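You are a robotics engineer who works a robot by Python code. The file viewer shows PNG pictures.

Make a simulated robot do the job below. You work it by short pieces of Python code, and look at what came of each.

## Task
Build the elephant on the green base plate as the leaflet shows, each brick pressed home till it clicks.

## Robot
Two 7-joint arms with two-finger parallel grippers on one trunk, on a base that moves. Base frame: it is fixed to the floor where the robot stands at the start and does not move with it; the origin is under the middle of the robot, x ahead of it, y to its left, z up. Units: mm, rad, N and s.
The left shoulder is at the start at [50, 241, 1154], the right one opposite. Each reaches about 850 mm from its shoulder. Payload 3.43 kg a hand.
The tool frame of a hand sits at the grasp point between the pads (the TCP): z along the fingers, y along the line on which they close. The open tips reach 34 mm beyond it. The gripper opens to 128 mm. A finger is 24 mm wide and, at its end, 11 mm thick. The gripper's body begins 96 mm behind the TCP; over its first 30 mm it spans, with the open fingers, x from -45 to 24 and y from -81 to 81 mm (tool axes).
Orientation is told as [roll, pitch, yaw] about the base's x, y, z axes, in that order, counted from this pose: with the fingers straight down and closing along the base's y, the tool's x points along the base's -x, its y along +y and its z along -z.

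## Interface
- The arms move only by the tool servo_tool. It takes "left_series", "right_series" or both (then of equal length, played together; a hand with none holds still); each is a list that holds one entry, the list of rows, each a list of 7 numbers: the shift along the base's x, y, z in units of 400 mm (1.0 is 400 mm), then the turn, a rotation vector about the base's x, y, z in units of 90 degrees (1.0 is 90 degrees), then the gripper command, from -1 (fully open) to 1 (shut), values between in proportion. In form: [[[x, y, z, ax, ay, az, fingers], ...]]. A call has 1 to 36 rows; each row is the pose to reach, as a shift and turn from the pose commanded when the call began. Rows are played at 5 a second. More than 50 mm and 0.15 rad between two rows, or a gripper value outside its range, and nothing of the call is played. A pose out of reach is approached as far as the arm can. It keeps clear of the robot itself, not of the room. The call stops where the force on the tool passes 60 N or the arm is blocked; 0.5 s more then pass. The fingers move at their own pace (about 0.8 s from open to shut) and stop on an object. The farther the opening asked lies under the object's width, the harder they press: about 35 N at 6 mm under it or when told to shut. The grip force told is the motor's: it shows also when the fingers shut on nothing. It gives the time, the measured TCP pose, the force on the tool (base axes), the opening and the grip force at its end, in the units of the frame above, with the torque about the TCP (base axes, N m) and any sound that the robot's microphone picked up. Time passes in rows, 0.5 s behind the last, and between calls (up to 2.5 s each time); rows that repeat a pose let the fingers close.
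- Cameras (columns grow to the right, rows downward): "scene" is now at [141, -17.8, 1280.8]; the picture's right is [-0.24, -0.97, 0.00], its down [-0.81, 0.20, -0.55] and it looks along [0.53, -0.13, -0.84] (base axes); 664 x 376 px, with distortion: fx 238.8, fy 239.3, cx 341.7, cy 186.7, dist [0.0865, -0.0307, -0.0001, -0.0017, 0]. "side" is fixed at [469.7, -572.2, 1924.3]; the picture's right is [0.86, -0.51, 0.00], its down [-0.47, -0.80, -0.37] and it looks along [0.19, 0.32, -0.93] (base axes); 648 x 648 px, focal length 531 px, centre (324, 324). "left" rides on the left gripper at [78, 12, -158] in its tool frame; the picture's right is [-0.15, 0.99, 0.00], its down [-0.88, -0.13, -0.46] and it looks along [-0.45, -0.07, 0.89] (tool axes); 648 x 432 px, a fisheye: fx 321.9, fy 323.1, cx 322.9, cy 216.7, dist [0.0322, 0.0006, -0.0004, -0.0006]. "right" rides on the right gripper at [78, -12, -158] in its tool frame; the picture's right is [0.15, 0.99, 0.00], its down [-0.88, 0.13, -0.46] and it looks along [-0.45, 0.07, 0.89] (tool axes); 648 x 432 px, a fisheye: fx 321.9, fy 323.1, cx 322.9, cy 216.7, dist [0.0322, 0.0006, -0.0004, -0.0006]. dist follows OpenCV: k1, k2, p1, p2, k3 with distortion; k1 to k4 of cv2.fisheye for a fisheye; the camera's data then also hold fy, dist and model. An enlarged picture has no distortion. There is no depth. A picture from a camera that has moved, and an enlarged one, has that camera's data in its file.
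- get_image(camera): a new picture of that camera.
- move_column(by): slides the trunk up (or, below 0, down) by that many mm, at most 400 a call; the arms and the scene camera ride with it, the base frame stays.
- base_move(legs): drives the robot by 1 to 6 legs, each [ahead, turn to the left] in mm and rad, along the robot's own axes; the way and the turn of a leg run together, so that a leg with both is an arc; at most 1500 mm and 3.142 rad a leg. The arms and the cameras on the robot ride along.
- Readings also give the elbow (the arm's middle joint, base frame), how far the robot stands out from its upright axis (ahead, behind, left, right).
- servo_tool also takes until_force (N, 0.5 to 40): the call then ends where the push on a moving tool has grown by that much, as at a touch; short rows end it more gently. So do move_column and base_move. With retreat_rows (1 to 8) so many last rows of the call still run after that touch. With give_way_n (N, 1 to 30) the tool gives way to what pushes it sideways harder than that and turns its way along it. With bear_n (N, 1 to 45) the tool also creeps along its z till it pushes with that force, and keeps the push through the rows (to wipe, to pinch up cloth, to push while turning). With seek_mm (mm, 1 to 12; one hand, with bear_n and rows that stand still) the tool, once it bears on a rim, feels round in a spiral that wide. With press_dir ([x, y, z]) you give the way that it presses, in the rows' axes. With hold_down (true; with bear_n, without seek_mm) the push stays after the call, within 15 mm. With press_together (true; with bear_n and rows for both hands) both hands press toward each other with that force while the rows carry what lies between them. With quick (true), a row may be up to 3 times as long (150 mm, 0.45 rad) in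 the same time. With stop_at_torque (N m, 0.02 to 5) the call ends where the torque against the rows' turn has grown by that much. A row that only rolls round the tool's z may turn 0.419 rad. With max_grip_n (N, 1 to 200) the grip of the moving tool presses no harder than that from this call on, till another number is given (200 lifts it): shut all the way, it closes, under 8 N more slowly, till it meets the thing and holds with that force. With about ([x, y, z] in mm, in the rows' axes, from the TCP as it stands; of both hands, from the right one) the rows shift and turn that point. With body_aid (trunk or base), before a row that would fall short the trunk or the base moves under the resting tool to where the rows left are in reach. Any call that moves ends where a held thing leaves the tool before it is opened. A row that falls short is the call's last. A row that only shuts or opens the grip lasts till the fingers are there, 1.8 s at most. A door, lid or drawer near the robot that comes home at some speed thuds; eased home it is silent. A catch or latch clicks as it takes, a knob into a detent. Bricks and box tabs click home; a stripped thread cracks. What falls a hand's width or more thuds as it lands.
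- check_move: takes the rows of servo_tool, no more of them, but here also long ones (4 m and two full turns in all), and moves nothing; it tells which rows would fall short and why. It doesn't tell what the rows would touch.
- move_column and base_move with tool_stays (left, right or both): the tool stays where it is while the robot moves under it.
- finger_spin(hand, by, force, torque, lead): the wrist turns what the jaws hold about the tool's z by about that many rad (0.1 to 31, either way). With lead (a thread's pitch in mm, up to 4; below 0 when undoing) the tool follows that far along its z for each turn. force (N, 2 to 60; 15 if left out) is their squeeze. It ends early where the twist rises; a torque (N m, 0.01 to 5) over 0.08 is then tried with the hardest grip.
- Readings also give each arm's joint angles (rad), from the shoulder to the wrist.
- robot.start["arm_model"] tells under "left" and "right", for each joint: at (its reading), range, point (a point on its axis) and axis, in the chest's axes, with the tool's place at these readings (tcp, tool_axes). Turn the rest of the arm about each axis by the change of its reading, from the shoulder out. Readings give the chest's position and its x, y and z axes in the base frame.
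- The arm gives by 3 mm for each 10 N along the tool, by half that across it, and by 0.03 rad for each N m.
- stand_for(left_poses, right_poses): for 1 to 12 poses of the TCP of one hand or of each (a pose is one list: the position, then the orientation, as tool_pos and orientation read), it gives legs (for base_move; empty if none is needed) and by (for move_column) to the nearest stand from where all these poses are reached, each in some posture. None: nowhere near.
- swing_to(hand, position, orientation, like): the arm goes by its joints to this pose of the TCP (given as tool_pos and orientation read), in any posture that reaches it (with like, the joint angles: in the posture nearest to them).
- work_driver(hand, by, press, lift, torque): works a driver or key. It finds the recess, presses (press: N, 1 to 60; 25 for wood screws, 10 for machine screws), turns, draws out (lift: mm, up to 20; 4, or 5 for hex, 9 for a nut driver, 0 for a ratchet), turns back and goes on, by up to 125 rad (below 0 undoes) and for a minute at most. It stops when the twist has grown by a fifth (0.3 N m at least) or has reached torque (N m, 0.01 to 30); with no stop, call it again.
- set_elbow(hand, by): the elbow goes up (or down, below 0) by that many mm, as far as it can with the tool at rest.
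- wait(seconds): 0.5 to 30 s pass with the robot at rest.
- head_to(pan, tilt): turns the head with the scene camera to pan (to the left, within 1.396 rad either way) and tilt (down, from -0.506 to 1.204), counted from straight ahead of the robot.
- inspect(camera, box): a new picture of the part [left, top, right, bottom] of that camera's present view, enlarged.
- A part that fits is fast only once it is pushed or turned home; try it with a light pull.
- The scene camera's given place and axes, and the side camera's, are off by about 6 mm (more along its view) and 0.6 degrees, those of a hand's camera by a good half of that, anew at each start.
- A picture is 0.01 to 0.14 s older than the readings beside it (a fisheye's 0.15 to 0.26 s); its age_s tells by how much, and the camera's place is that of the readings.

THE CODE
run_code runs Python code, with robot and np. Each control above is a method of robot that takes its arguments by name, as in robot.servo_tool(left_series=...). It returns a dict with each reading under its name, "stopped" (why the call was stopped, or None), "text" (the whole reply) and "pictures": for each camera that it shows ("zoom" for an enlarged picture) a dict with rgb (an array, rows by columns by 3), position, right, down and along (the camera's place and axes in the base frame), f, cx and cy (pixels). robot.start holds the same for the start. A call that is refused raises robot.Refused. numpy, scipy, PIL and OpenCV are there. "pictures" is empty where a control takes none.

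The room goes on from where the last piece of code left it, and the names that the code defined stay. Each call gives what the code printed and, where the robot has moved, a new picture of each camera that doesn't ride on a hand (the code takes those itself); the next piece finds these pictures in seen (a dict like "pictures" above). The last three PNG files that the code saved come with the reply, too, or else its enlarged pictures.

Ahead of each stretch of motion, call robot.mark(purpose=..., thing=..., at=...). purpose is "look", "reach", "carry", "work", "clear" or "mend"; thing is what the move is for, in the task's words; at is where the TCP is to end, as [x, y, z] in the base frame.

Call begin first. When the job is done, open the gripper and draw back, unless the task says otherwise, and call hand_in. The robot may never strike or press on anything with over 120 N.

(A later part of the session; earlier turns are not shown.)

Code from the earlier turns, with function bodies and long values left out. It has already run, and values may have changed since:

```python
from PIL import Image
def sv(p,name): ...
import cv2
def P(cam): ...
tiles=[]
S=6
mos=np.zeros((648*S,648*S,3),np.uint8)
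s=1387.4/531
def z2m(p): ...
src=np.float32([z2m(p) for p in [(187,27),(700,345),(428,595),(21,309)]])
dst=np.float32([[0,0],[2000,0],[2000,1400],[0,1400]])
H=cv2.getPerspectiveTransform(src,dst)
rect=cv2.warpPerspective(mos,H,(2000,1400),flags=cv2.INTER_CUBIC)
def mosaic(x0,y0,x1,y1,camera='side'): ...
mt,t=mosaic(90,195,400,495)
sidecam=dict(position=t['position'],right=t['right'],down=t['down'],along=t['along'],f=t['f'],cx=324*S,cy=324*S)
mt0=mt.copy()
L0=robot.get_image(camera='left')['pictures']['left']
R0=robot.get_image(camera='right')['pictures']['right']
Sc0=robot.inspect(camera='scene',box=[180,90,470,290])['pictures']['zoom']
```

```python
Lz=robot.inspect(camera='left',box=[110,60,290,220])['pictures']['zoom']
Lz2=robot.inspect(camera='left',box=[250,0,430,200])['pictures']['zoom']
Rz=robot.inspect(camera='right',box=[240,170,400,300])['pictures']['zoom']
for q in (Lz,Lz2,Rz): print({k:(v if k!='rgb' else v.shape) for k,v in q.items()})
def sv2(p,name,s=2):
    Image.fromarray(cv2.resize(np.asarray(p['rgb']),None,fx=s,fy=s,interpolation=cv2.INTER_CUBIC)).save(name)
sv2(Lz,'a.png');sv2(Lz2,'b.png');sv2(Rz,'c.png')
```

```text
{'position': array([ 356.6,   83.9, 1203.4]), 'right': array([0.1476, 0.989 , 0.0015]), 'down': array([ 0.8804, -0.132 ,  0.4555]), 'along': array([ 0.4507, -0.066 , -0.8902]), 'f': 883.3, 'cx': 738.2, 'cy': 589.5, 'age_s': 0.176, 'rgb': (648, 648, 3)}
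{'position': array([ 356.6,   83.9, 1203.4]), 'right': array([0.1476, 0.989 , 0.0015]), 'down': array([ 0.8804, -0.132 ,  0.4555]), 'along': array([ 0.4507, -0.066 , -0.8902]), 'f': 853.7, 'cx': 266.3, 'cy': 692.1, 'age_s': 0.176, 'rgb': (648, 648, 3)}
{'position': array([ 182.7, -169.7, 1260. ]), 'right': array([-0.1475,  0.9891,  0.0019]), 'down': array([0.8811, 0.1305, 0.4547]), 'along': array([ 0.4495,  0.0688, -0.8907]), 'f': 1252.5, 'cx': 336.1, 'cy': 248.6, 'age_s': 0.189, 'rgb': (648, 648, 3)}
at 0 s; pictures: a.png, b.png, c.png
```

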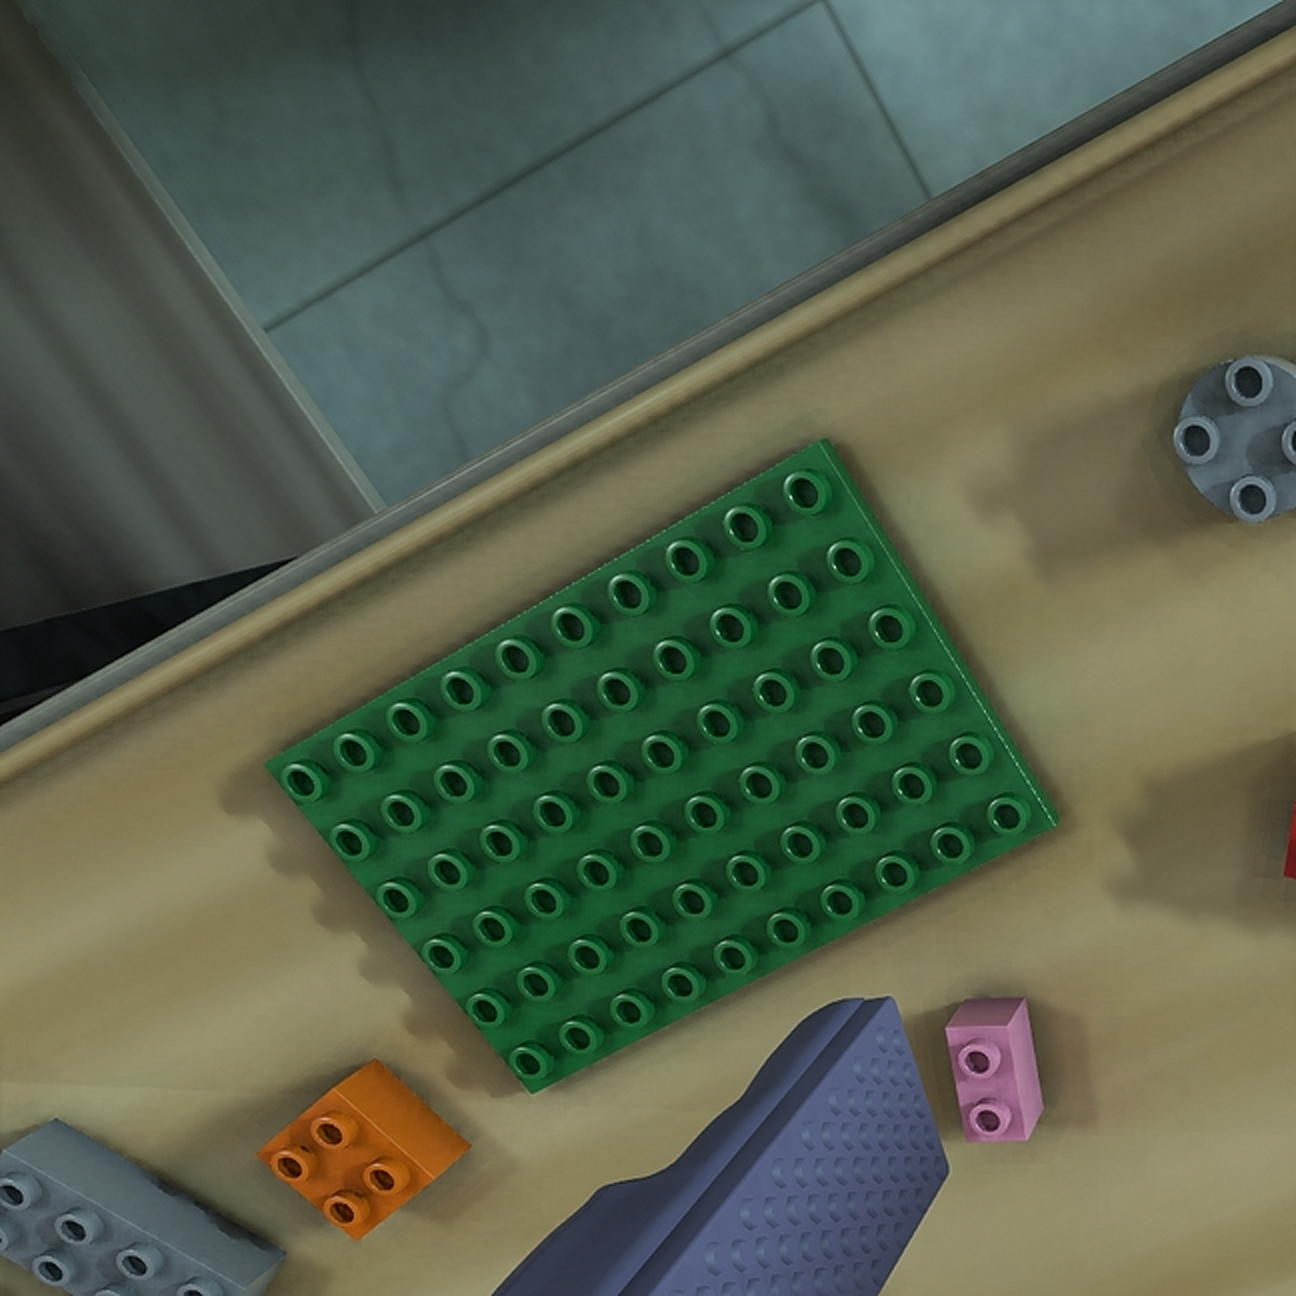

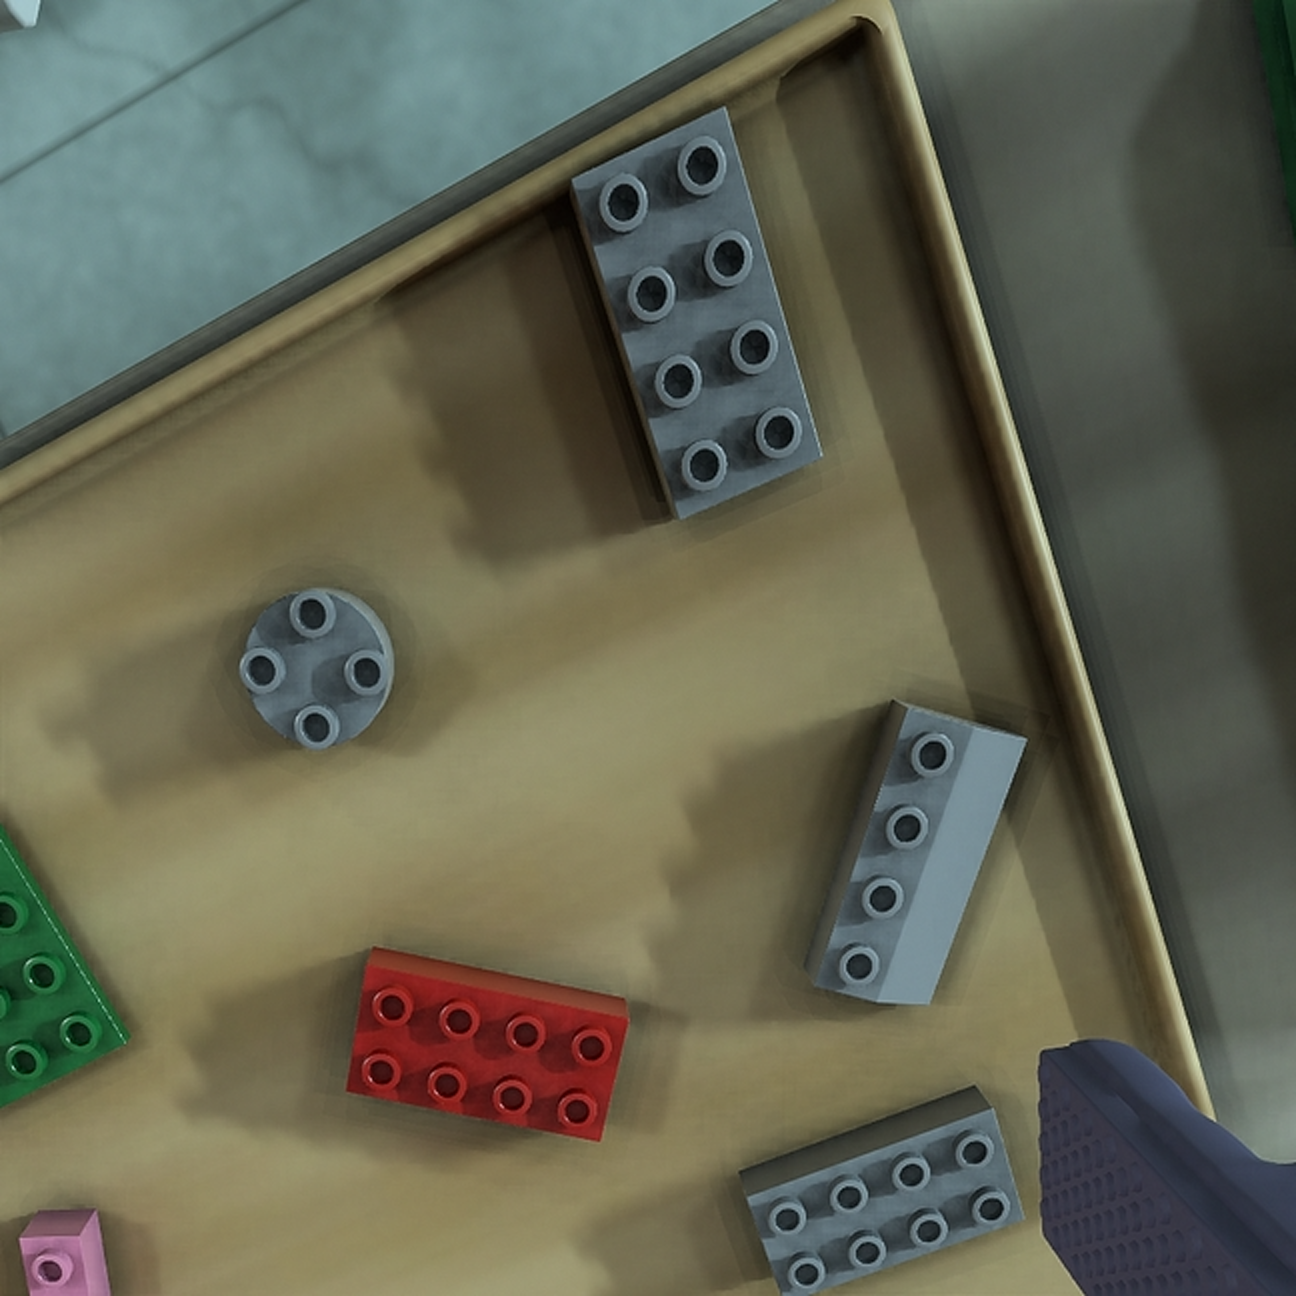

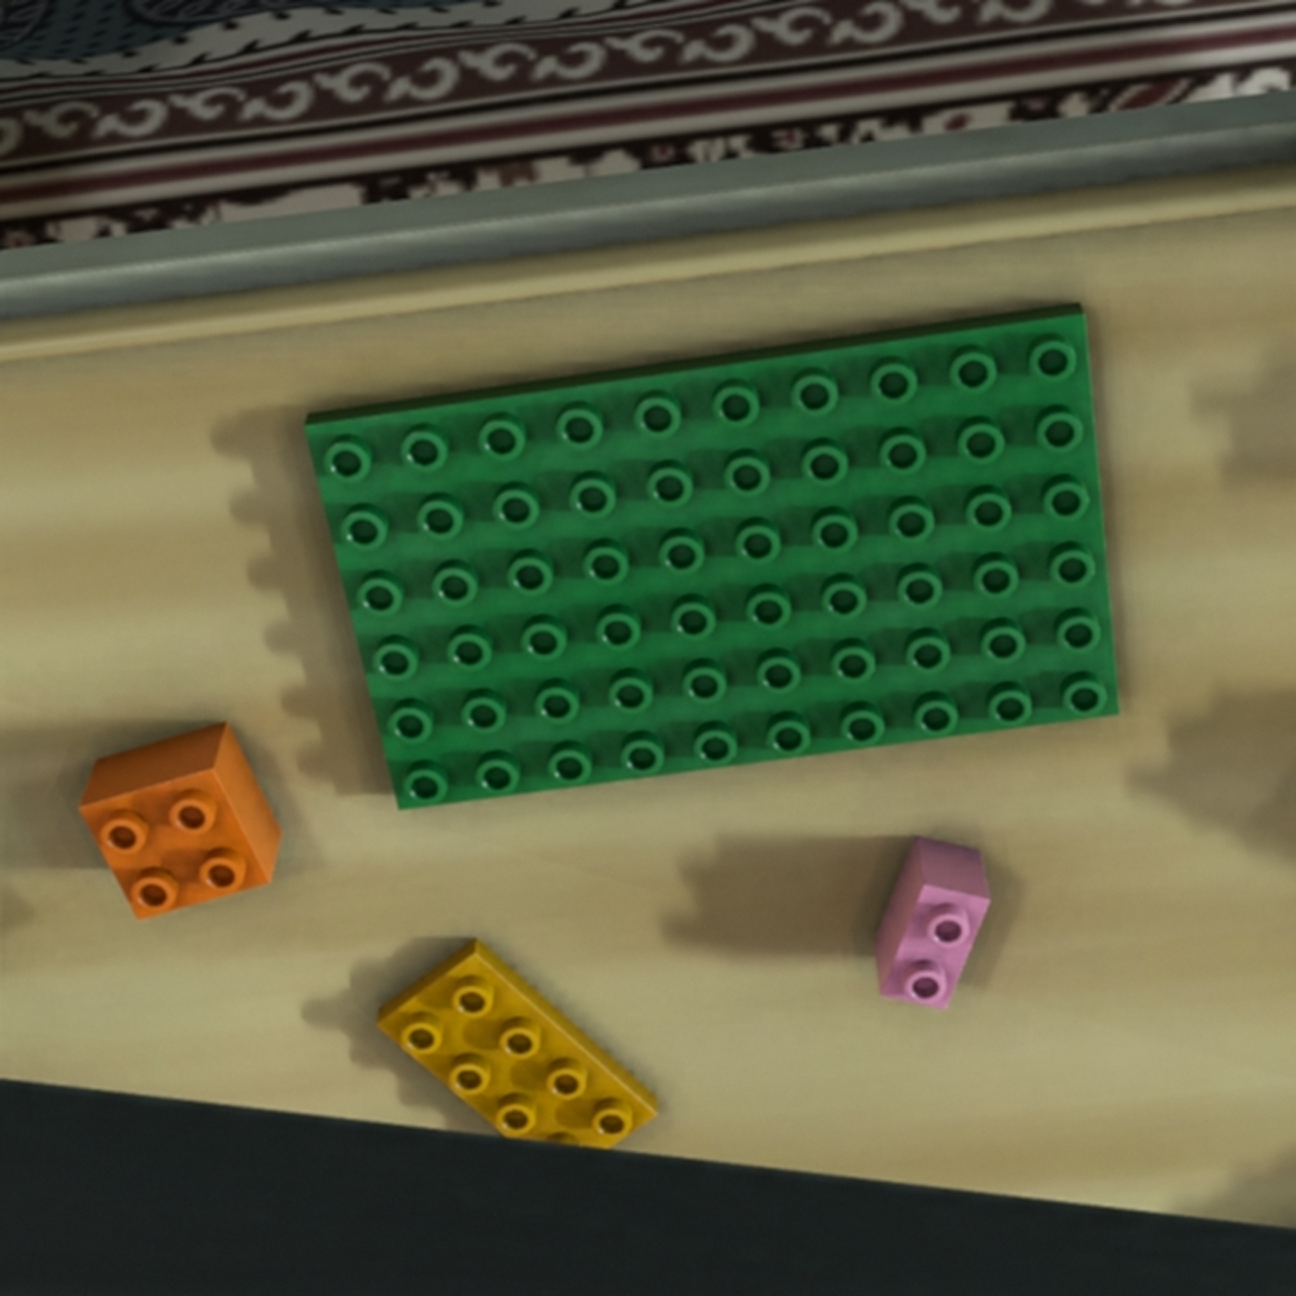

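```python
def ray(cam,uv):
    uv=np.asarray(uv,float)
    d=np.asarray(cam['along'])+np.multiply.outer((uv[...,0]-cam['cx'])/cam['f'],cam['right'])+np.multiply.outer((uv[...,1]-cam['cy'])/cam.get('fy',cam['f']),cam['down'])
    return d/np.linalg.norm(d,axis=-1,keepdims=True)
def onz(cam,uv,z):
    d=ray(cam,uv); p=np.asarray(cam['position'],float)
    return p+d*((z-p[2])/d[...,2])[...,None]
def proj(cam,X):
    X=np.asarray(X,float)-cam['position']
    zc=X@cam['along']
    return np.stack([cam['cx']+cam['f']*(X@cam['right'])/zc, cam['cy']+cam.get('fy',cam['f'])*(X@cam['down'])/zc],-1)
def tri(obs):
    A=np.zeros((3,3));b=np.zeros(3)
    for c,uv in obs:
        d=ray(c,uv);M=np.eye(3)-np.outer(d,d);A+=M;b+=M@c['position']
    X=np.linalg.solve(A,b)
    return X,[round(float(np.linalg.norm(np.cross(X-c['position'],ray(c,uv)))),1) for c,uv in obs]
off=np.array([540,1170])
sp=np.array([(501,939),(658,793),(925,1032),(769,1190)])+off
lp=np.array([(806,491),(1007,814),(527,1061),(301,780)])/2
rp=np.array([(1051,360),(1084,698),(425,786),(347,461)])/2
for name,cs in dict(all=(0,1,2),lr=(1,2),sl=(0,1),sr=(0,2)).items():
    Xs=[]
    for i in range(4):
        o=[(sidecam,sp[i]),(Lz,lp[i]),(Rz,rp[i])]
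        X,e=tri([o[k] for k in cs]);Xs.append(X);print(name,X.round(1),e)
    Xs=np.array(Xs);print([np.linalg.norm(Xs[i]-Xs[(i+1)%4])/[5,9][i%2] for i in range(4)])
```

```text
all [376.  -64.3 794.6] [1.2, 1.0, 2.1]
all [452.2 -40.5 795.1] [1.9, 0.7, 2.4]
all [ 496.3 -177.9  793.9] [0.6, 0.7, 0.9]
all [ 419.9 -202.3  793.1] [0.4, 0.3, 0.6]
[np.float64(15.95777606751326), np.float64(16.03460870641305), np.float64(16.032569351868485), np.float64(16.090710054272897)]
lr [375.3 -63.5 797.5] [1.2, 1.2]
lr [450.4 -39.5 799.7] [0.4, 0.4]
lr [ 495.5 -177.1  795.5] [0.5, 0.5]
lr [ 419.6 -201.7  794.1] [0.3, 0.3]
[np.float64(15.777842152872202), np.float64(16.09794474876014), np.float64(15.949745652216288), np.float64(16.13333434350651)]
sl [376.4 -65.4 794.3] [0.1, 0.1]
sl [452.3 -41.7 793.2] [0.1, 0.1]
sl [ 496.1 -178.3  793. ] [0.3, 0.3]
sl [ 419.9 -202.7  793.1] [0.1, 0.1]
[np.float64(15.918963756120936), np.float64(15.937389847937949), np.float64(15.99278546830547), np.float64(15.998538046142974)]
sr [376.4 -62.5 790.5] [1.2, 1.2]
sr [453.  -39.3 792.9] [2.0, 2.0]
sr [ 496.6 -177.9  794. ] [0.7, 0.7]
sr [ 420.  -202.1  792.2] [0.4, 0.4]
[np.float64(15.998312778210884), np.float64(16.142131425632147), np.float64(16.064320207502636), np.float64(16.24743919620684)]
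at 0 s; pictures: none, as the robot has not moved
```

```python
from scipy import ndimage as ndi, optimize as opt
from scipy.spatial.transform import Rotation as Rot
def sample(cam,X,img=None):
    uv=proj(cam,X)-0.5
    im=cam['rgb'] if img is None else img
    return cv2.remap(im,uv[...,0].astype(np.float32),uv[...,1].astype(np.float32),cv2.INTER_CUBIC,borderMode=cv2.BORDER_CONSTANT)
def ortho(cam,c,z,hw,hh=None,res=0.1,yaw=0):
    # picture: up = direction yaw (x for 0), left = +90deg
    hh=hh or hw
    a=np.arange(-hw,hw+1e-6,res); b=np.arange(-hh,hh+1e-6,res)
    ex=np.array([np.cos(yaw),np.sin(yaw),0]);ey=np.array([-np.sin(yaw),np.cos(yaw),0])
    X=np.array([c[0],c[1],z])-b[:,None,None]*ex-a[None,:,None]*ey
    return sample(cam,X)
side0=dict(sidecam,rgb=mt0)
c1=onz(Lz2,np.array([690,315])/2,807)
c2=onz(side0,np.array([175,590])+off,807)
c3=onz(Lz,np.array([680,780])/2,794); c4=onz(Rz,np.array([700,560])/2,794)
print(c1,c2)
row=np.hstack([ortho(Lz2,c1,807,30),ortho(side0,c2,807,30)])
row2=np.hstack([ortho(Lz,c3,794,30),ortho(Rz,c4,794,30)])
Image.fromarray(np.vstack([row,row2])).save('a.png')
```

```text
[327.25265666 120.26945818 807.        ] [328.34905432 123.618178   807.        ]
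at 0 s; pictures: a.png
```

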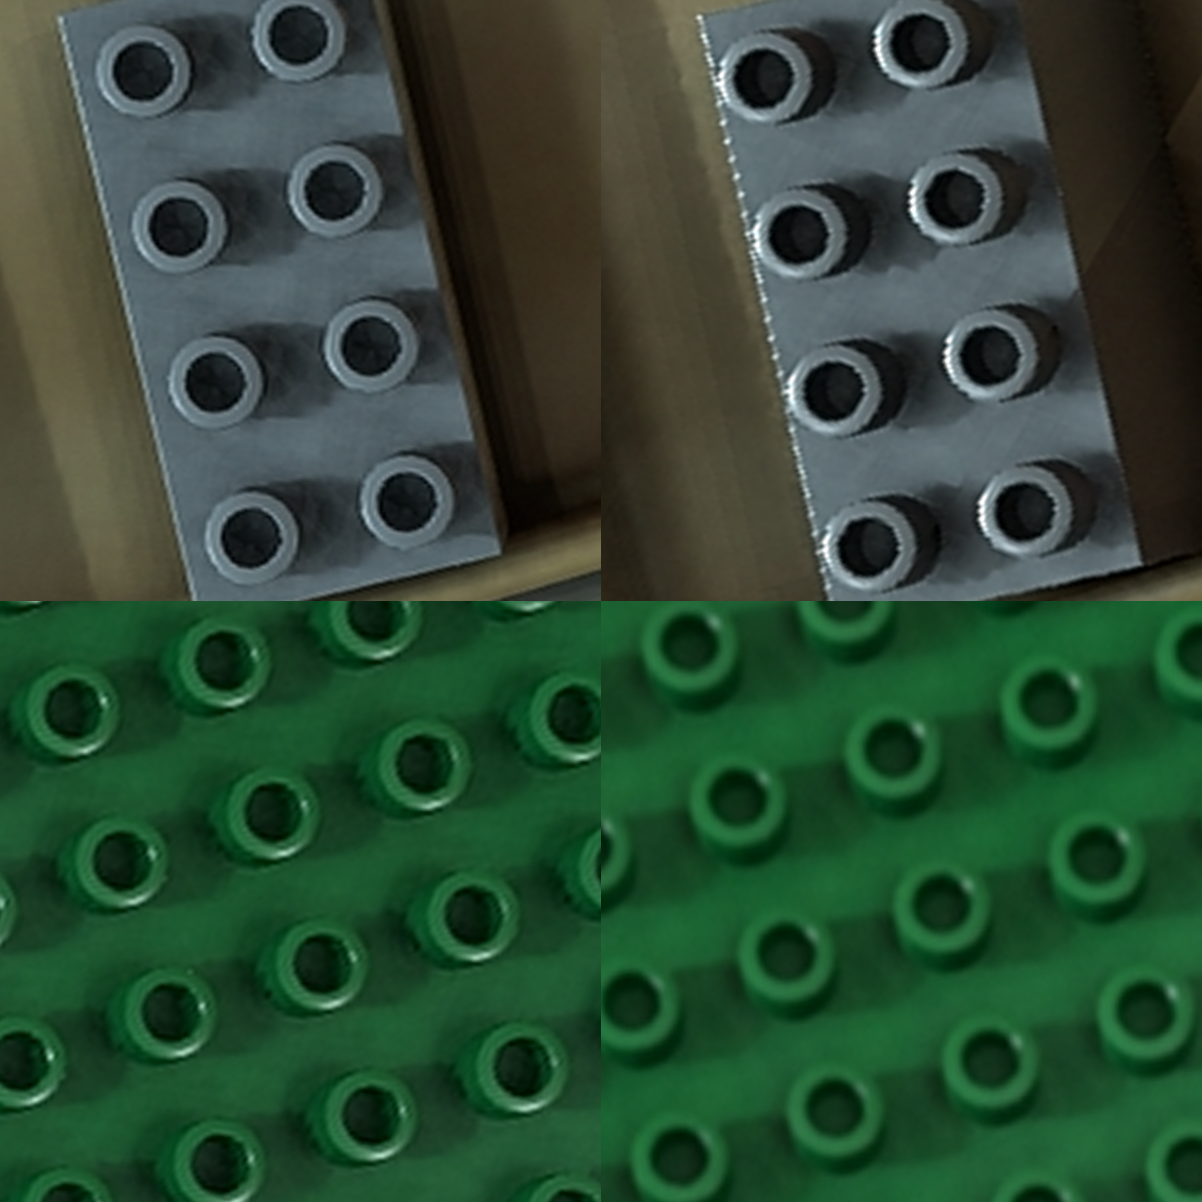

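```python
RES=0.125
def _kern():
    a=np.arange(-5.5,5.5+1e-6,RES); xx,yy=np.meshgrid(a,a); r=np.hypot(xx,yy)+1e-9
    w=np.exp(-(r-3.0)**2/(2*0.15**2))/3.0-0.8*np.exp(-(r-4.65)**2/(2*0.15**2))/4.65
    n=np.abs(w).sum()
    return (w*xx/r/n).astype(np.float32),(w*yy/r/n).astype(np.float32)
KX,KY=_kern()
def scoremap(cam,X,search,ex=(1,0,0),ey=(0,1,0)):
    n=int(round((5.5+search)/RES)); a=np.arange(-n,n+1)*RES
    ex=np.array(ex,float);ey=np.array(ey,float)
    G=np.asarray(X,float)+a[None,:,None]*ex+a[:,None,None]*ey
    p=sample(cam,G).astype(np.float32)
    g=np.log(p.mean(-1)+8); g=cv2.GaussianBlur(g,(0,0),1.2)
    gx=cv2.Sobel(g,cv2.CV_32F,1,0)/8/RES; gy=cv2.Sobel(g,cv2.CV_32F,0,1)/8/RES
    m=np.hypot(gx,gy); s=1/np.sqrt(m*m+0.45**2)
    sc=cv2.matchTemplate(gx*s,KX,cv2.TM_CCORR)+cv2.matchTemplate(gy*s,KY,cv2.TM_CCORR)
    return sc
def peak(sc):
    i,j=np.unravel_index(sc.argmax(),sc.shape); n=sc.shape[0]//2
    if min(i,j)<1 or max(i,j)>=sc.shape[0]-1: return None
    dj=0.5*(sc[i,j-1]-sc[i,j+1])/(sc[i,j-1]-2*sc[i,j]+sc[i,j+1]); di=0.5*(sc[i-1,j]-sc[i+1,j])/(sc[i-1,j]-2*sc[i,j]+sc[i+1,j])
    return (j+dj-n)*RES,(i+di-n)*RES,float(sc[i,j])
def inview(cam,X,m=5):
    h,w=cam['rgb'].shape[:2]
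    if (np.asarray(X)-cam['position'])@cam['along']<20: return False
    uv=proj(cam,np.asarray(X)+np.array([[m,0,0],[-m,0,0],[0,m,0],[0,-m,0]]))
    return (uv[:,0]>0).all() and (uv[:,0]<w).all() and (uv[:,1]>0).all() and (uv[:,1]<h).all()
def findstud(cam,X,search=3.0,ex=(1,0,0),ey=(0,1,0)):
    if not inview(cam,X): return None
    pk=peak(scoremap(cam,X,search,ex,ey))
    if pk is None: return None
    Y=np.asarray(X,float)+pk[0]*np.array(ex,float)+pk[1]*np.array(ey,float)
    return Y,pk[2]
def grid(nu,nv):
    return np.array([((i-(nu-1)/2)*16,(j-(nv-1)/2)*16) for i in range(nu) for j in range(nv)],float)
def R2(a): return np.array([[np.cos(a),-np.sin(a)],[np.sin(a),np.cos(a)]])
# local stud layouts; local x = long axis; slopes fall toward local -y
KIND={'plate':grid(10,6),'2x4':grid(4,2),'2x6':grid(6,2),'2x2':grid(2,2),'rnd':grid(2,2),'1x2':grid(2,1),'p2x4':grid(4,2),
      's2':grid(2,1)+[0,8],'s4':grid(4,1)+[0,8]}
DIM={'plate':(160,96,6.4),'2x4':(64,32,19.2),'2x6':(96,32,19.2),'2x2':(32,32,19.2),'rnd':(32,32,19.2),'1x2':(32,16,19.2),'p2x4':(64,32,6.4),'s2':(32,32,19.2),'s4':(64,32,19.2)}
def fit2d(loc,pts,w=None):
    w=np.ones(len(loc)) if w is None else w
    a=np.average(loc,0,w);b=np.average(pts,0,w);A=loc-a;B=pts-b
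    th=np.arctan2((w*(A[:,0]*B[:,1]-A[:,1]*B[:,0])).sum(),(w*(A*B).sum(1)).sum())
    t=b-R2(th)@a
    return t,th,pts-(loc@R2(th).T+t)
# two studs of each brick in the side mosaic (index in layout, pixel)
init={
 'plate':('plate',[(0,(501,939)),(59,(925,1032))]),
 'gA':('2x4',[(0,(135,641)),(7,(215,538))]),
 'gB':('2x4',[(0,(555,290)),(7,(661,341))]),
 'gC':('2x4',[(0,(1165,1341)),(7,(1169,1202))]),
 'red':('2x4',[(0,(608,608)),(7,(558,505))]),
 'yp':('p2x4',[(0,(1081,930)),(7,(1065,806))]),
 'L1':('2x6',[(0,(801,381)),(11,(1005,395))]),
 'L2':('2x6',[(0,(1438,1182)),(11,(1311,1003))]),
 'r1':('rnd',[(0,(399,736)),(3,(385,685))]),
 'r2':('rnd',[(0,(1168,608)),(3,(1197,563))]),
 'r3':('rnd',[(0,(1312,778)),(3,(1294,727))]),
 'r4':('rnd',[(0,(1310,1445)),(3,(1298,1382))]),
 'ry':('rnd',[(0,(1503,964)),(3,(1543,919))]),
 'or':('2x2',[(0,(1033,1147)),(3,(1022,1089))]),
 'p1':('1x2',[(0,(805,753)),(1,(845,737))]),
 'p2':('1x2',[(0,(1444,834)),(1,(1485,821))]),
 't1':('1x2',[(0,(1094,1470)),(1,(1137,1487))]),
 't2':('1x2',[(0,(1135,1637)),(1,(1176,1609))]),
 'sA':('s2',[(0,(1664,1022)),(1,(1702,1005))]),
 'sB':('s2',[(0,(1539,1215)),(1,(1571,1185))]),
 's4':('s4',[(0,(466,391)),(1,(426,398))]),
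}
HS=4.4; Z0=793.5-HS-6.4
OBJ={}
for n,(k,l) in init.items():
    z=Z0+DIM[k][2]+HS
    pts=np.array([onz(side0,np.array(p)+off,z)[:2] for i,p in l]); loc=KIND[k][[i for i,p in l]]
    t,th,res=fit2d(loc,pts)
    OBJ[n]=dict(kind=k,x=t[0],y=t[1],yaw=th,zb=Z0)
def studs(o):
    p=KIND[o['kind']]@R2(o['yaw']).T+[o['x'],o['y']]
    return np.c_[p,np.full(len(p),o['zb']+DIM[o['kind']][2]+HS)]
for n,o in OBJ.items():
    f=[(i,findstud(side0,X)) for i,X in enumerate(studs(o))]
    f=[(i,a) for i,a in f if a and a[1]>0.15]
    t,th,res=fit2d(KIND[o['kind']][[i for i,a in f]],np.array([a[0][:2] for i,a in f]))
    o.update(x=t[0],y=t[1],yaw=th)
    print(n,len(f),t.round(1),round(np.degrees(th),1),'rms',res.std().round(2),'score',np.round(np.min([a[1] for i,a in f]),2),np.round(np.mean([a[1] for i,a in f]),2))
```

```text
plate 60 [ 436.2 -122.2] -72.5 rms 0.07 score 0.83 0.86
gA 8 [328.8 124.8] 12.6 rms 0.02 score 0.81 0.84
gB 8 [524.8 149.5] -77.2 rms 0.02 score 0.82 0.85
gC 8 [ 529.6 -305.8] 40.8 rms 0.01 score 0.84 0.85
red 8 [470.7  56.8] 69.5 rms 0.02 score 0.82 0.86
yp 8 [ 574.6 -149.1] 49.7 rms 0.02 score 0.8 0.83
L1 12 [611.9  59.3] -46.2 rms 0.03 score 0.83 0.84
L2 12 [ 626.7 -286.3] 82.3 rms 0.02 score 0.83 0.85
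r1 4 [380.2  34.6] 35.0 rms 0.02 score 0.85 0.86
r2 4 [665.7 -73.1] -13.1 rms 0.03 score 0.78 0.82
r3 4 [ 670.6 -157.4] 34.0 rms 0.02 score 0.79 0.82
r4 4 [ 546.2 -374.4] 27.4 rms 0.02 score 0.81 0.84
ry 4 [ 702.8 -264.7] -25.9 rms 0.01 score 0.82 0.84
or 4 [ 513.1 -230.7] 27.2 rms 0.01 score 0.82 0.84
p1 2 [515.9 -62.5] -7.0 rms 0.01 score 0.81 0.81
p2 2 [ 707.8 -214.6] -11.5 rms 0.01 score 0.79 0.79
t1 2 [ 478.5 -360.7] -51.6 rms 0.0 score 0.83 0.83
t2 2 [ 466.6 -410.6] 4.8 rms 0.02 score 0.81 0.81
sA 2 [ 738.2 -326.5] -6.7 rms 0.0 score 0.79 0.8
sB 2 [ 663.8 -362. ] 12.1 rms 0.01 score 0.82 0.82
s4 2 [443.  163.3] 156.4 rms 0.0 score 0.82 0.83
at 0 s; pictures: none, as the robot has not moved
```

```python
import copy
CAL={c:np.zeros(6) for c in ('side','scene','left','right')}  # mount error: shift (cam axes), rotvec (cam axes)
def camR(c):
    R=np.array([c['right'],c['down'],c['along']],float).T
    u,s,vt=np.linalg.svd(R); return u@vt
def corr(c,e,extra=None):
    R=camR(c); p=np.asarray(c['position'],float)+R@e[:3]; R=R@Rot.from_rotvec(e[3:]).as_matrix()
    if extra is not None:
        p=p+extra[:3]; R=Rot.from_rotvec(extra[3:]).as_matrix()@R
    d=dict(c); d.update(position=p,right=R[:,0],down=R[:,1],along=R[:,2]); return d
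FULL={}
def rawproj(name,full,X):
    X=np.atleast_2d(X).astype(float)-full['position']; Xc=X@camR(full)
    K=np.array([[full['f'],0,full['cx']],[0,full.get('fy',full['f']),full['cy']],[0,0,1]],float)
    if name=='side': return Xc[:,:2]/Xc[:,2:]*full['f']+[full['cx'],full['cy']]
    if name=='scene': return cv2.projectPoints(Xc[:,None],np.zeros(3),np.zeros(3),K,np.array(full['dist'],float))[0][:,0]
    return cv2.fisheye.projectPoints(Xc[:,None],np.zeros(3),np.zeros(3),K,np.array(full['dist'],float))[0][:,0]
def zoom(name,full,X,margin=8,minsz=60):
    fc=corr(full,CAL[name]); X=np.atleast_2d(X)
    XX=np.concatenate([X+d for d in ([margin,margin,0],[-margin,margin,0],[margin,-margin,0],[-margin,-margin,0])])
    uv=rawproj(name,fc,XX); h,w=full['rgb'].shape[:2]
    lo=uv.min(0);hi=uv.max(0);c=(lo+hi)/2; s=np.maximum((hi-lo)/2,minsz/2)
    b=[int(max(0,c[0]-s[0])),int(max(0,c[1]-s[1])),int(min(w,c[0]+s[0]+1)),int(min(h,c[1]+s[1]+1))]
    if b[2]-b[0]<20 or b[3]-b[1]<20: return None
    return robot.inspect(camera=name,box=b)['pictures']['zoom']
def getfull(name): return robot.get_image(camera=name)['pictures'][name]
def detect(cam,Xs,search=4.0,thr=0.55,ex=(1,0,0),ey=(0,1,0),tol=0.7):
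    """common shift first, then each stud. returns [(index, world point on assumed plane, pixel, score)]"""
    idx=[i for i,X in enumerate(Xs) if inview(cam,X)]
    if not idx: return []
    tot=sum(np.maximum(scoremap(cam,Xs[i],search,ex,ey),0)**2 for i in idx[:: max(1,len(idx)//12)])
    pk=peak(tot)
    if pk is None: return []
    d=pk[0]*np.array(ex,float)+pk[1]*np.array(ey,float); out=[]
    for i in idx:
        a=findstud(cam,Xs[i]+d,2.0,ex,ey)
        if a and a[1]>thr: out.append((i,a[0],proj(cam,a[0]),a[1]))
    return out
SHOTS=[]  # dict(cam,pose,obs=[(obj,version,idx,dir in cam axes)])
def campose(c): return {k:np.array(c[k],float) for k in ('position','right','down','along')}
def shot(name,names,full=None,search=5.0,verbose=True):
    full=full or getfull(name); obs=[]
    for n in names:
        Xs=studs(OBJ[n])
        z=side0 if (name=='side' and full.get('mos')) else zoom(name,full,Xs,margin=12)
        if z is None: continue
        zc=corr(z,CAL[name]); det=detect(zc,Xs,search)
        if len(det)<2: continue
        for i,Y,uv,s in det: obs.append((n,i,(uv[0]-z['cx'])/z['f'],(uv[1]-z['cy'])/z['f']))
        if verbose:
            d=np.array([Y-Xs[i] for i,Y,uv,s in det]); print(name,n,len(det),d.mean(0)[:2].round(2),d.std(0)[:2].round(2),round(min(s for i,Y,uv,s in det),2))
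    return dict(cam=name,pose=campose(full),obs=obs)
OBJ['s4'].update(yaw=OBJ['s4']['yaw']+np.pi)
print(studs(OBJ['s4']))
print(onz(Lz2,np.array([[931,754],[907,828],[882,898],[859,965]])/2,807))
print(onz(Lz2,np.array([1026,738])/2,787))
```

```text
[[424.23549762 180.27941926 806.3       ]
 [438.89934902 173.87852383 806.3       ]
 [453.56320041 167.4776284  806.3       ]
 [468.2270518  161.07673297 806.3       ]]
[[416.61805473 163.89064731 807.        ]
 [431.53413673 157.91810202 807.        ]
 [446.09761638 151.53827436 807.        ]
 [460.57677525 145.42222649 807.        ]]
[419.38301563 189.6531103  787.        ]
at 0 s; pictures: none, as the robot has not moved
```

```python
OBJ['s4'].update(yaw=OBJ['s4']['yaw']-np.pi)
print(studs(OBJ['s4']))
allN=list(OBJ)
sf=getfull('side'); sf['mos']=True
SHOTS=[shot('side',allN,sf,verbose=False)]
SHOTS.append(shot('left',[n for n in allN if n not in('sA','sB','ry','p2','yp','L2')]))
SHOTS.append(shot('right',['plate','gA','red','p1','yp','or','gC','r4']))
SHOTS.append(shot('scene',['plate','gA','gB','s4','red','p1','yp','gC','r4','r1','r2','r3','t1','t2','L1','p2']))
```

```text
[[461.82615637 146.41288158 806.3       ]
 [447.16230498 152.81377701 806.3       ]
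 [432.49845359 159.21467244 806.3       ]
 [417.83460219 165.61556787 806.3       ]]
left plate 60 [ 0.54 -0.03] [0.22 0.34] 0.72
left gA 8 [-0.22 -1.89] [0.07 0.13] 0.87
left gB 8 [-1.   -0.28] [0.07 0.06] 0.8
left gC 8 [0.55 2.14] [0.16 0.11] 0.66
left red 8 [-0.44 -0.55] [0.09 0.04] 0.82
left L1 12 [-1.11  0.7 ] [0.06 0.21] 0.72
left r1 4 [ 0.01 -1.21] [0.06 0.04] 0.76
left r2 4 [-1.1   1.81] [0.07 0.1 ] 0.62
left r3 3 [-0.89  2.37] [0.09 0.07] 0.63
left r4 4 [0.68 2.93] [0.06 0.1 ] 0.62
left or 4 [0.46 1.38] [0.05 0.09] 0.65
left p1 2 [-0.19  0.41] [0.04 0.09] 0.7
left t1 2 [1.22 2.15] [0.01 0.1 ] 0.72
left t2 2 [1.5  2.46] [0.06 0.1 ] 0.74
left s4 4 [-0.79 -1.03] [0.03 0.15] 0.85
right plate 60 [0.7  2.68] [0.46 0.83] 0.72
right p1 2 [2.31 3.88] [0.14 0.03] 0.7
right yp 7 [3.05 2.13] [0.16 0.27] 0.66
right or 4 [2.13 0.65] [0.13 0.17] 0.69
right gC 8 [ 2.41 -0.9 ] [0.26 0.29] 0.66
right r4 4 [ 2.7  -2.37] [0.12 0.11] 0.55
scene yp 6 [-4.15 -2.1 ] [0.12 0.12] 0.67
at 0 s; pictures: 068_zoom.png, 069_zoom.png, 070_zoom.png
```

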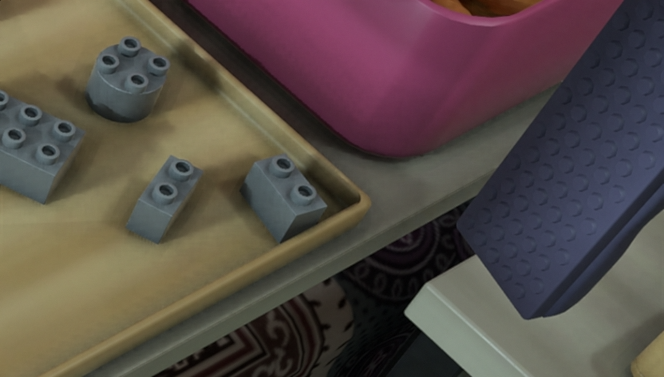

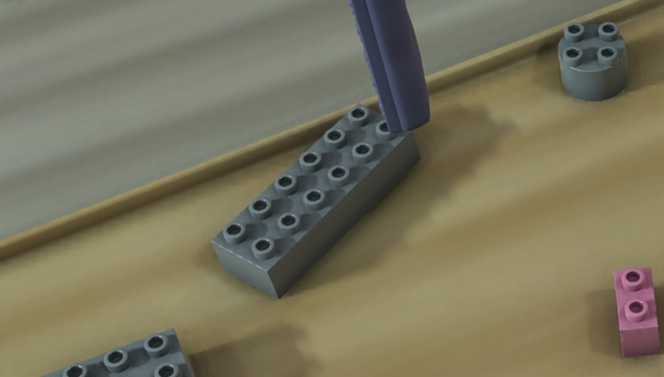

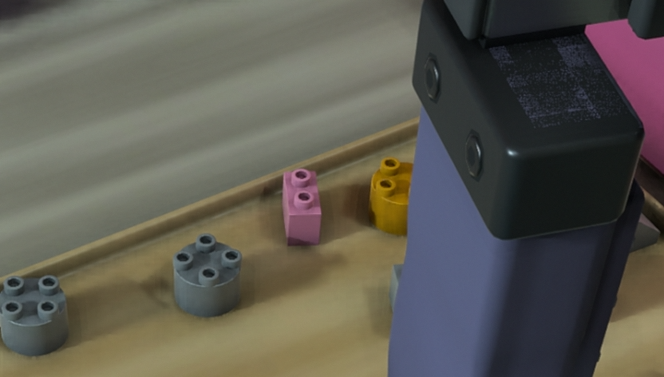

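```python
SHOTS[3]=shot('scene',['gA','gB','s4','red','p1','yp','gC','r4','r1','r2','r3','t1','t2','L1','p2'],search=9)
PRI={'side':[5,5,8]+[0.008]*3,'scene':[5,5,8]+[0.008]*3,'left':[2.5,2.5,4]+[0.005]*3,'right':[2.5,2.5,4]+[0.005]*3}
GP=dict(z0=Z0,hplate=6.4,hyp=6.4,pitch=16.0)
def BA(shots,free=('hplate','hyp'),sp=0.35,sr=0.0008,apply=True,verbose=True):
    names=sorted({o[0] for s in shots for o in s['obs']}); cams=list(CAL)
    x0=np.r_[np.concatenate([CAL[c] for c in cams]),[GP[k] for k in GP],np.concatenate([[OBJ[n]['x'],OBJ[n]['y'],OBJ[n]['yaw']] for n in names]),np.zeros(6*len(shots))]
    nG=len(GP); o0=24+nG; s0=o0+3*len(names)
    pre=[]
    for s in shots:
        oi=np.array([names.index(o[0]) for o in s['obs']]); loc=np.array([KIND[OBJ[o[0]]['kind']][o[1]] for o in s['obs']]); uv=np.array([o[2:4] for o in s['obs']])
        kk=np.array([{'plate':1,'p2x4':2}.get(OBJ[o[0]]['kind'],0) for o in s['obs']]); lev=np.array([OBJ[o[0]].get('lev',0) for o in s['obs']])
        pre.append((oi,loc,uv,kk,lev))
    def res(x,split=False):
        g=dict(zip(GP,x[24:o0])); ob=x[o0:s0].reshape(-1,3); out=[]
        for k,(s,(oi,loc,uv,kk,lev)) in enumerate(zip(shots,pre)):
            ci=cams.index(s['cam']); c=corr(s['pose'],x[6*ci:6*ci+6],x[s0+6*k:s0+6*k+6] if s['cam']!='side' else None)
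            a=ob[oi]; l=loc*g['pitch']/16; cs,sn=np.cos(a[:,2]),np.sin(a[:,2])
            X=np.c_[a[:,0]+cs*l[:,0]-sn*l[:,1],a[:,1]+sn*l[:,0]+cs*l[:,1],g['z0']+HS+lev+np.array([19.2,g['hplate'],g['hyp']])[kk]]-c['position']
            zc=X@c['along']; r=(np.c_[X@c['right'],X@c['down']]/zc[:,None]-uv)*zc[:,None]
            out.append(r.ravel()/0.1)
        if split: return out
        for i,c in enumerate(cams): out.append(x[6*i:6*i+6]/PRI[c])
        out.append(np.array([(g[k]-GP[k])/(100 if (k=='z0' or k in free) else 1e-3) for k in GP]))
        out.append((x[s0:].reshape(-1,6)/([sp]*3+[sr]*3)).ravel())
        return np.concatenate(out)
    nd=sum(2*len(s['obs']) for s in shots)
    def rres(x):
        r=res(x); d=r[:nd]; r[:nd]=np.sign(d)*np.sqrt(2*(np.sqrt(1+d*d)-1)+1e-18); return r
    sol=opt.least_squares(rres,x0,x_scale='jac'); x=sol.x
    cov=np.linalg.pinv(sol.jac.T@sol.jac); sd=np.sqrt(np.diag(cov))
    if verbose:
        for i,c in enumerate(cams): print(c,x[6*i:6*i+3].round(2),np.degrees(x[6*i+3:6*i+6]).round(3),'sd',sd[6*i:6*i+3].round(2),np.degrees(sd[6*i+3:6*i+6]).round(3))
        print(dict(zip(GP,x[24:o0].round(3))),sd[24:o0].round(3))
        for k,(s,r) in enumerate(zip(shots,res(x,True))):
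            if k>=len(shots)-6: print(s['cam'],len(r)//2,'rms',(r.std()*0.1).round(3),'max',(np.abs(r).max()*0.1).round(2),x[s0+6*k:s0+6*k+3].round(2),(x[s0+6*k+3:s0+6*k+6]*1000).round(2))
    if apply:
        for i,c in enumerate(cams): CAL[c]=x[6*i:6*i+6].copy()
        for k,v in zip(list(GP),x[24:o0]): GP[k]=v
        for i,n in enumerate(names): OBJ[n].update(x=x[o0+3*i],y=x[o0+3*i+1],yaw=x[o0+3*i+2],zb=GP['z0']+OBJ[n].get('lev',0))
        for k,s in enumerate(shots): s['extra']=x[s0+6*k:s0+6*k+6].copy()
    return x,sd
x,sd=BA(SHOTS)
for n,o in OBJ.items(): print(n,round(o['x'],1),round(o['y'],1),round(np.degrees(o['yaw']),1))
Image.fromarray(ortho(corr(side0,CAL['side']),(540,-120),GP['z0']+19.2,370,270,res=0.4)).save('a.png')
```

```text
scene gA 8 [6.88 3.68] [0.2  0.22] 0.78
scene gB 8 [5.14 6.36] [0.09 0.17] 0.66
scene s4 4 [5.46 5.02] [0.02 0.3 ] 0.7
scene red 8 [5.84 6.23] [0.16 0.13] 0.66
scene p1 2 [5.91 8.2 ] [0.04 0.11] 0.63
scene yp 6 [-4.15 -2.1 ] [0.12 0.13] 0.67
scene gC 6 [-5.26  1.87] [0.15 0.16] 0.63
scene r4 2 [-7.19  6.39] [0.02 0.18] 0.63
scene r1 4 [6.79 5.31] [0.11 0.12] 0.65
scene r2 2 [ 1.42 -5.31] [0.02 0.1 ] 0.66
scene r3 2 [-8.2  2.4] [0.03 0.19] 0.56
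scene L1 11 [4.85 8.2 ] [0.07 0.36] 0.61
side [-5.49  2.72 -4.98] [ 0.306  0.299 -0.106] sd [1.99 2.   2.43] [0.028 0.064 0.149]
scene [-1.49 17.49  2.65] [ 2.101  0.399 -0.73 ] sd [1.75 1.75 2.5 ] [0.074 0.106 0.14 ]
left [ 2.72  2.13 -5.57] [-0.307 -0.255  0.19 ] sd [1.63 1.69 2.51] [0.051 0.085 0.146]
right [-4.28  2.53  4.66] [-0.093  0.226 -0.049] sd [1.64 1.63 2.5 ] [0.063 0.089 0.147]
{'z0': np.float64(788.682), 'hplate': np.float64(6.216), 'hyp': np.float64(6.312), 'pitch': np.float64(16.0)} [2.355e+00 4.500e-02 9.300e-02 1.000e-03]
side 162 rms 0.042 max 0.19 [-0. -0.  0.] [ 0.  0. -0.]
left 133 rms 0.051 max 0.25 [0.03 0.05 0.06] [-0.08 -0.13 -0.13]
right 85 rms 0.04 max 0.16 [ 0.07 -0.07 -0.01] [ 0.09 -0.03  0.07]
scene 63 rms 2.747 max 7.3 [-0.07  0.02 -0.05] [-0.21 -0.32  0.07]
plate 437.8 -121.8 -72.5
gA 330.6 124.4 12.8
gB 526.2 150.0 -77.1
gC 530.9 -305.2 40.8
red 472.2 57.2 69.7
yp 576.0 -148.5 49.8
L1 613.4 60.2 -46.1
L2 628.1 -285.5 82.3
r1 381.9 34.8 35.1
r2 667.2 -72.2 -13.1
r3 672.1 -156.6 34.0
r4 547.5 -373.7 27.5
ry 704.2 -263.8 -25.8
or 514.5 -230.2 27.2
p1 517.4 -61.9 -6.8
p2 709.3 -213.6 -11.4
t1 479.9 -360.1 -51.5
t2 468.0 -409.9 4.9
sA 739.7 -325.5 -6.6
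sB 665.1 -361.2 12.2
s4 444.3 163.3 157.0
at 0 s; pictures: a.png
```

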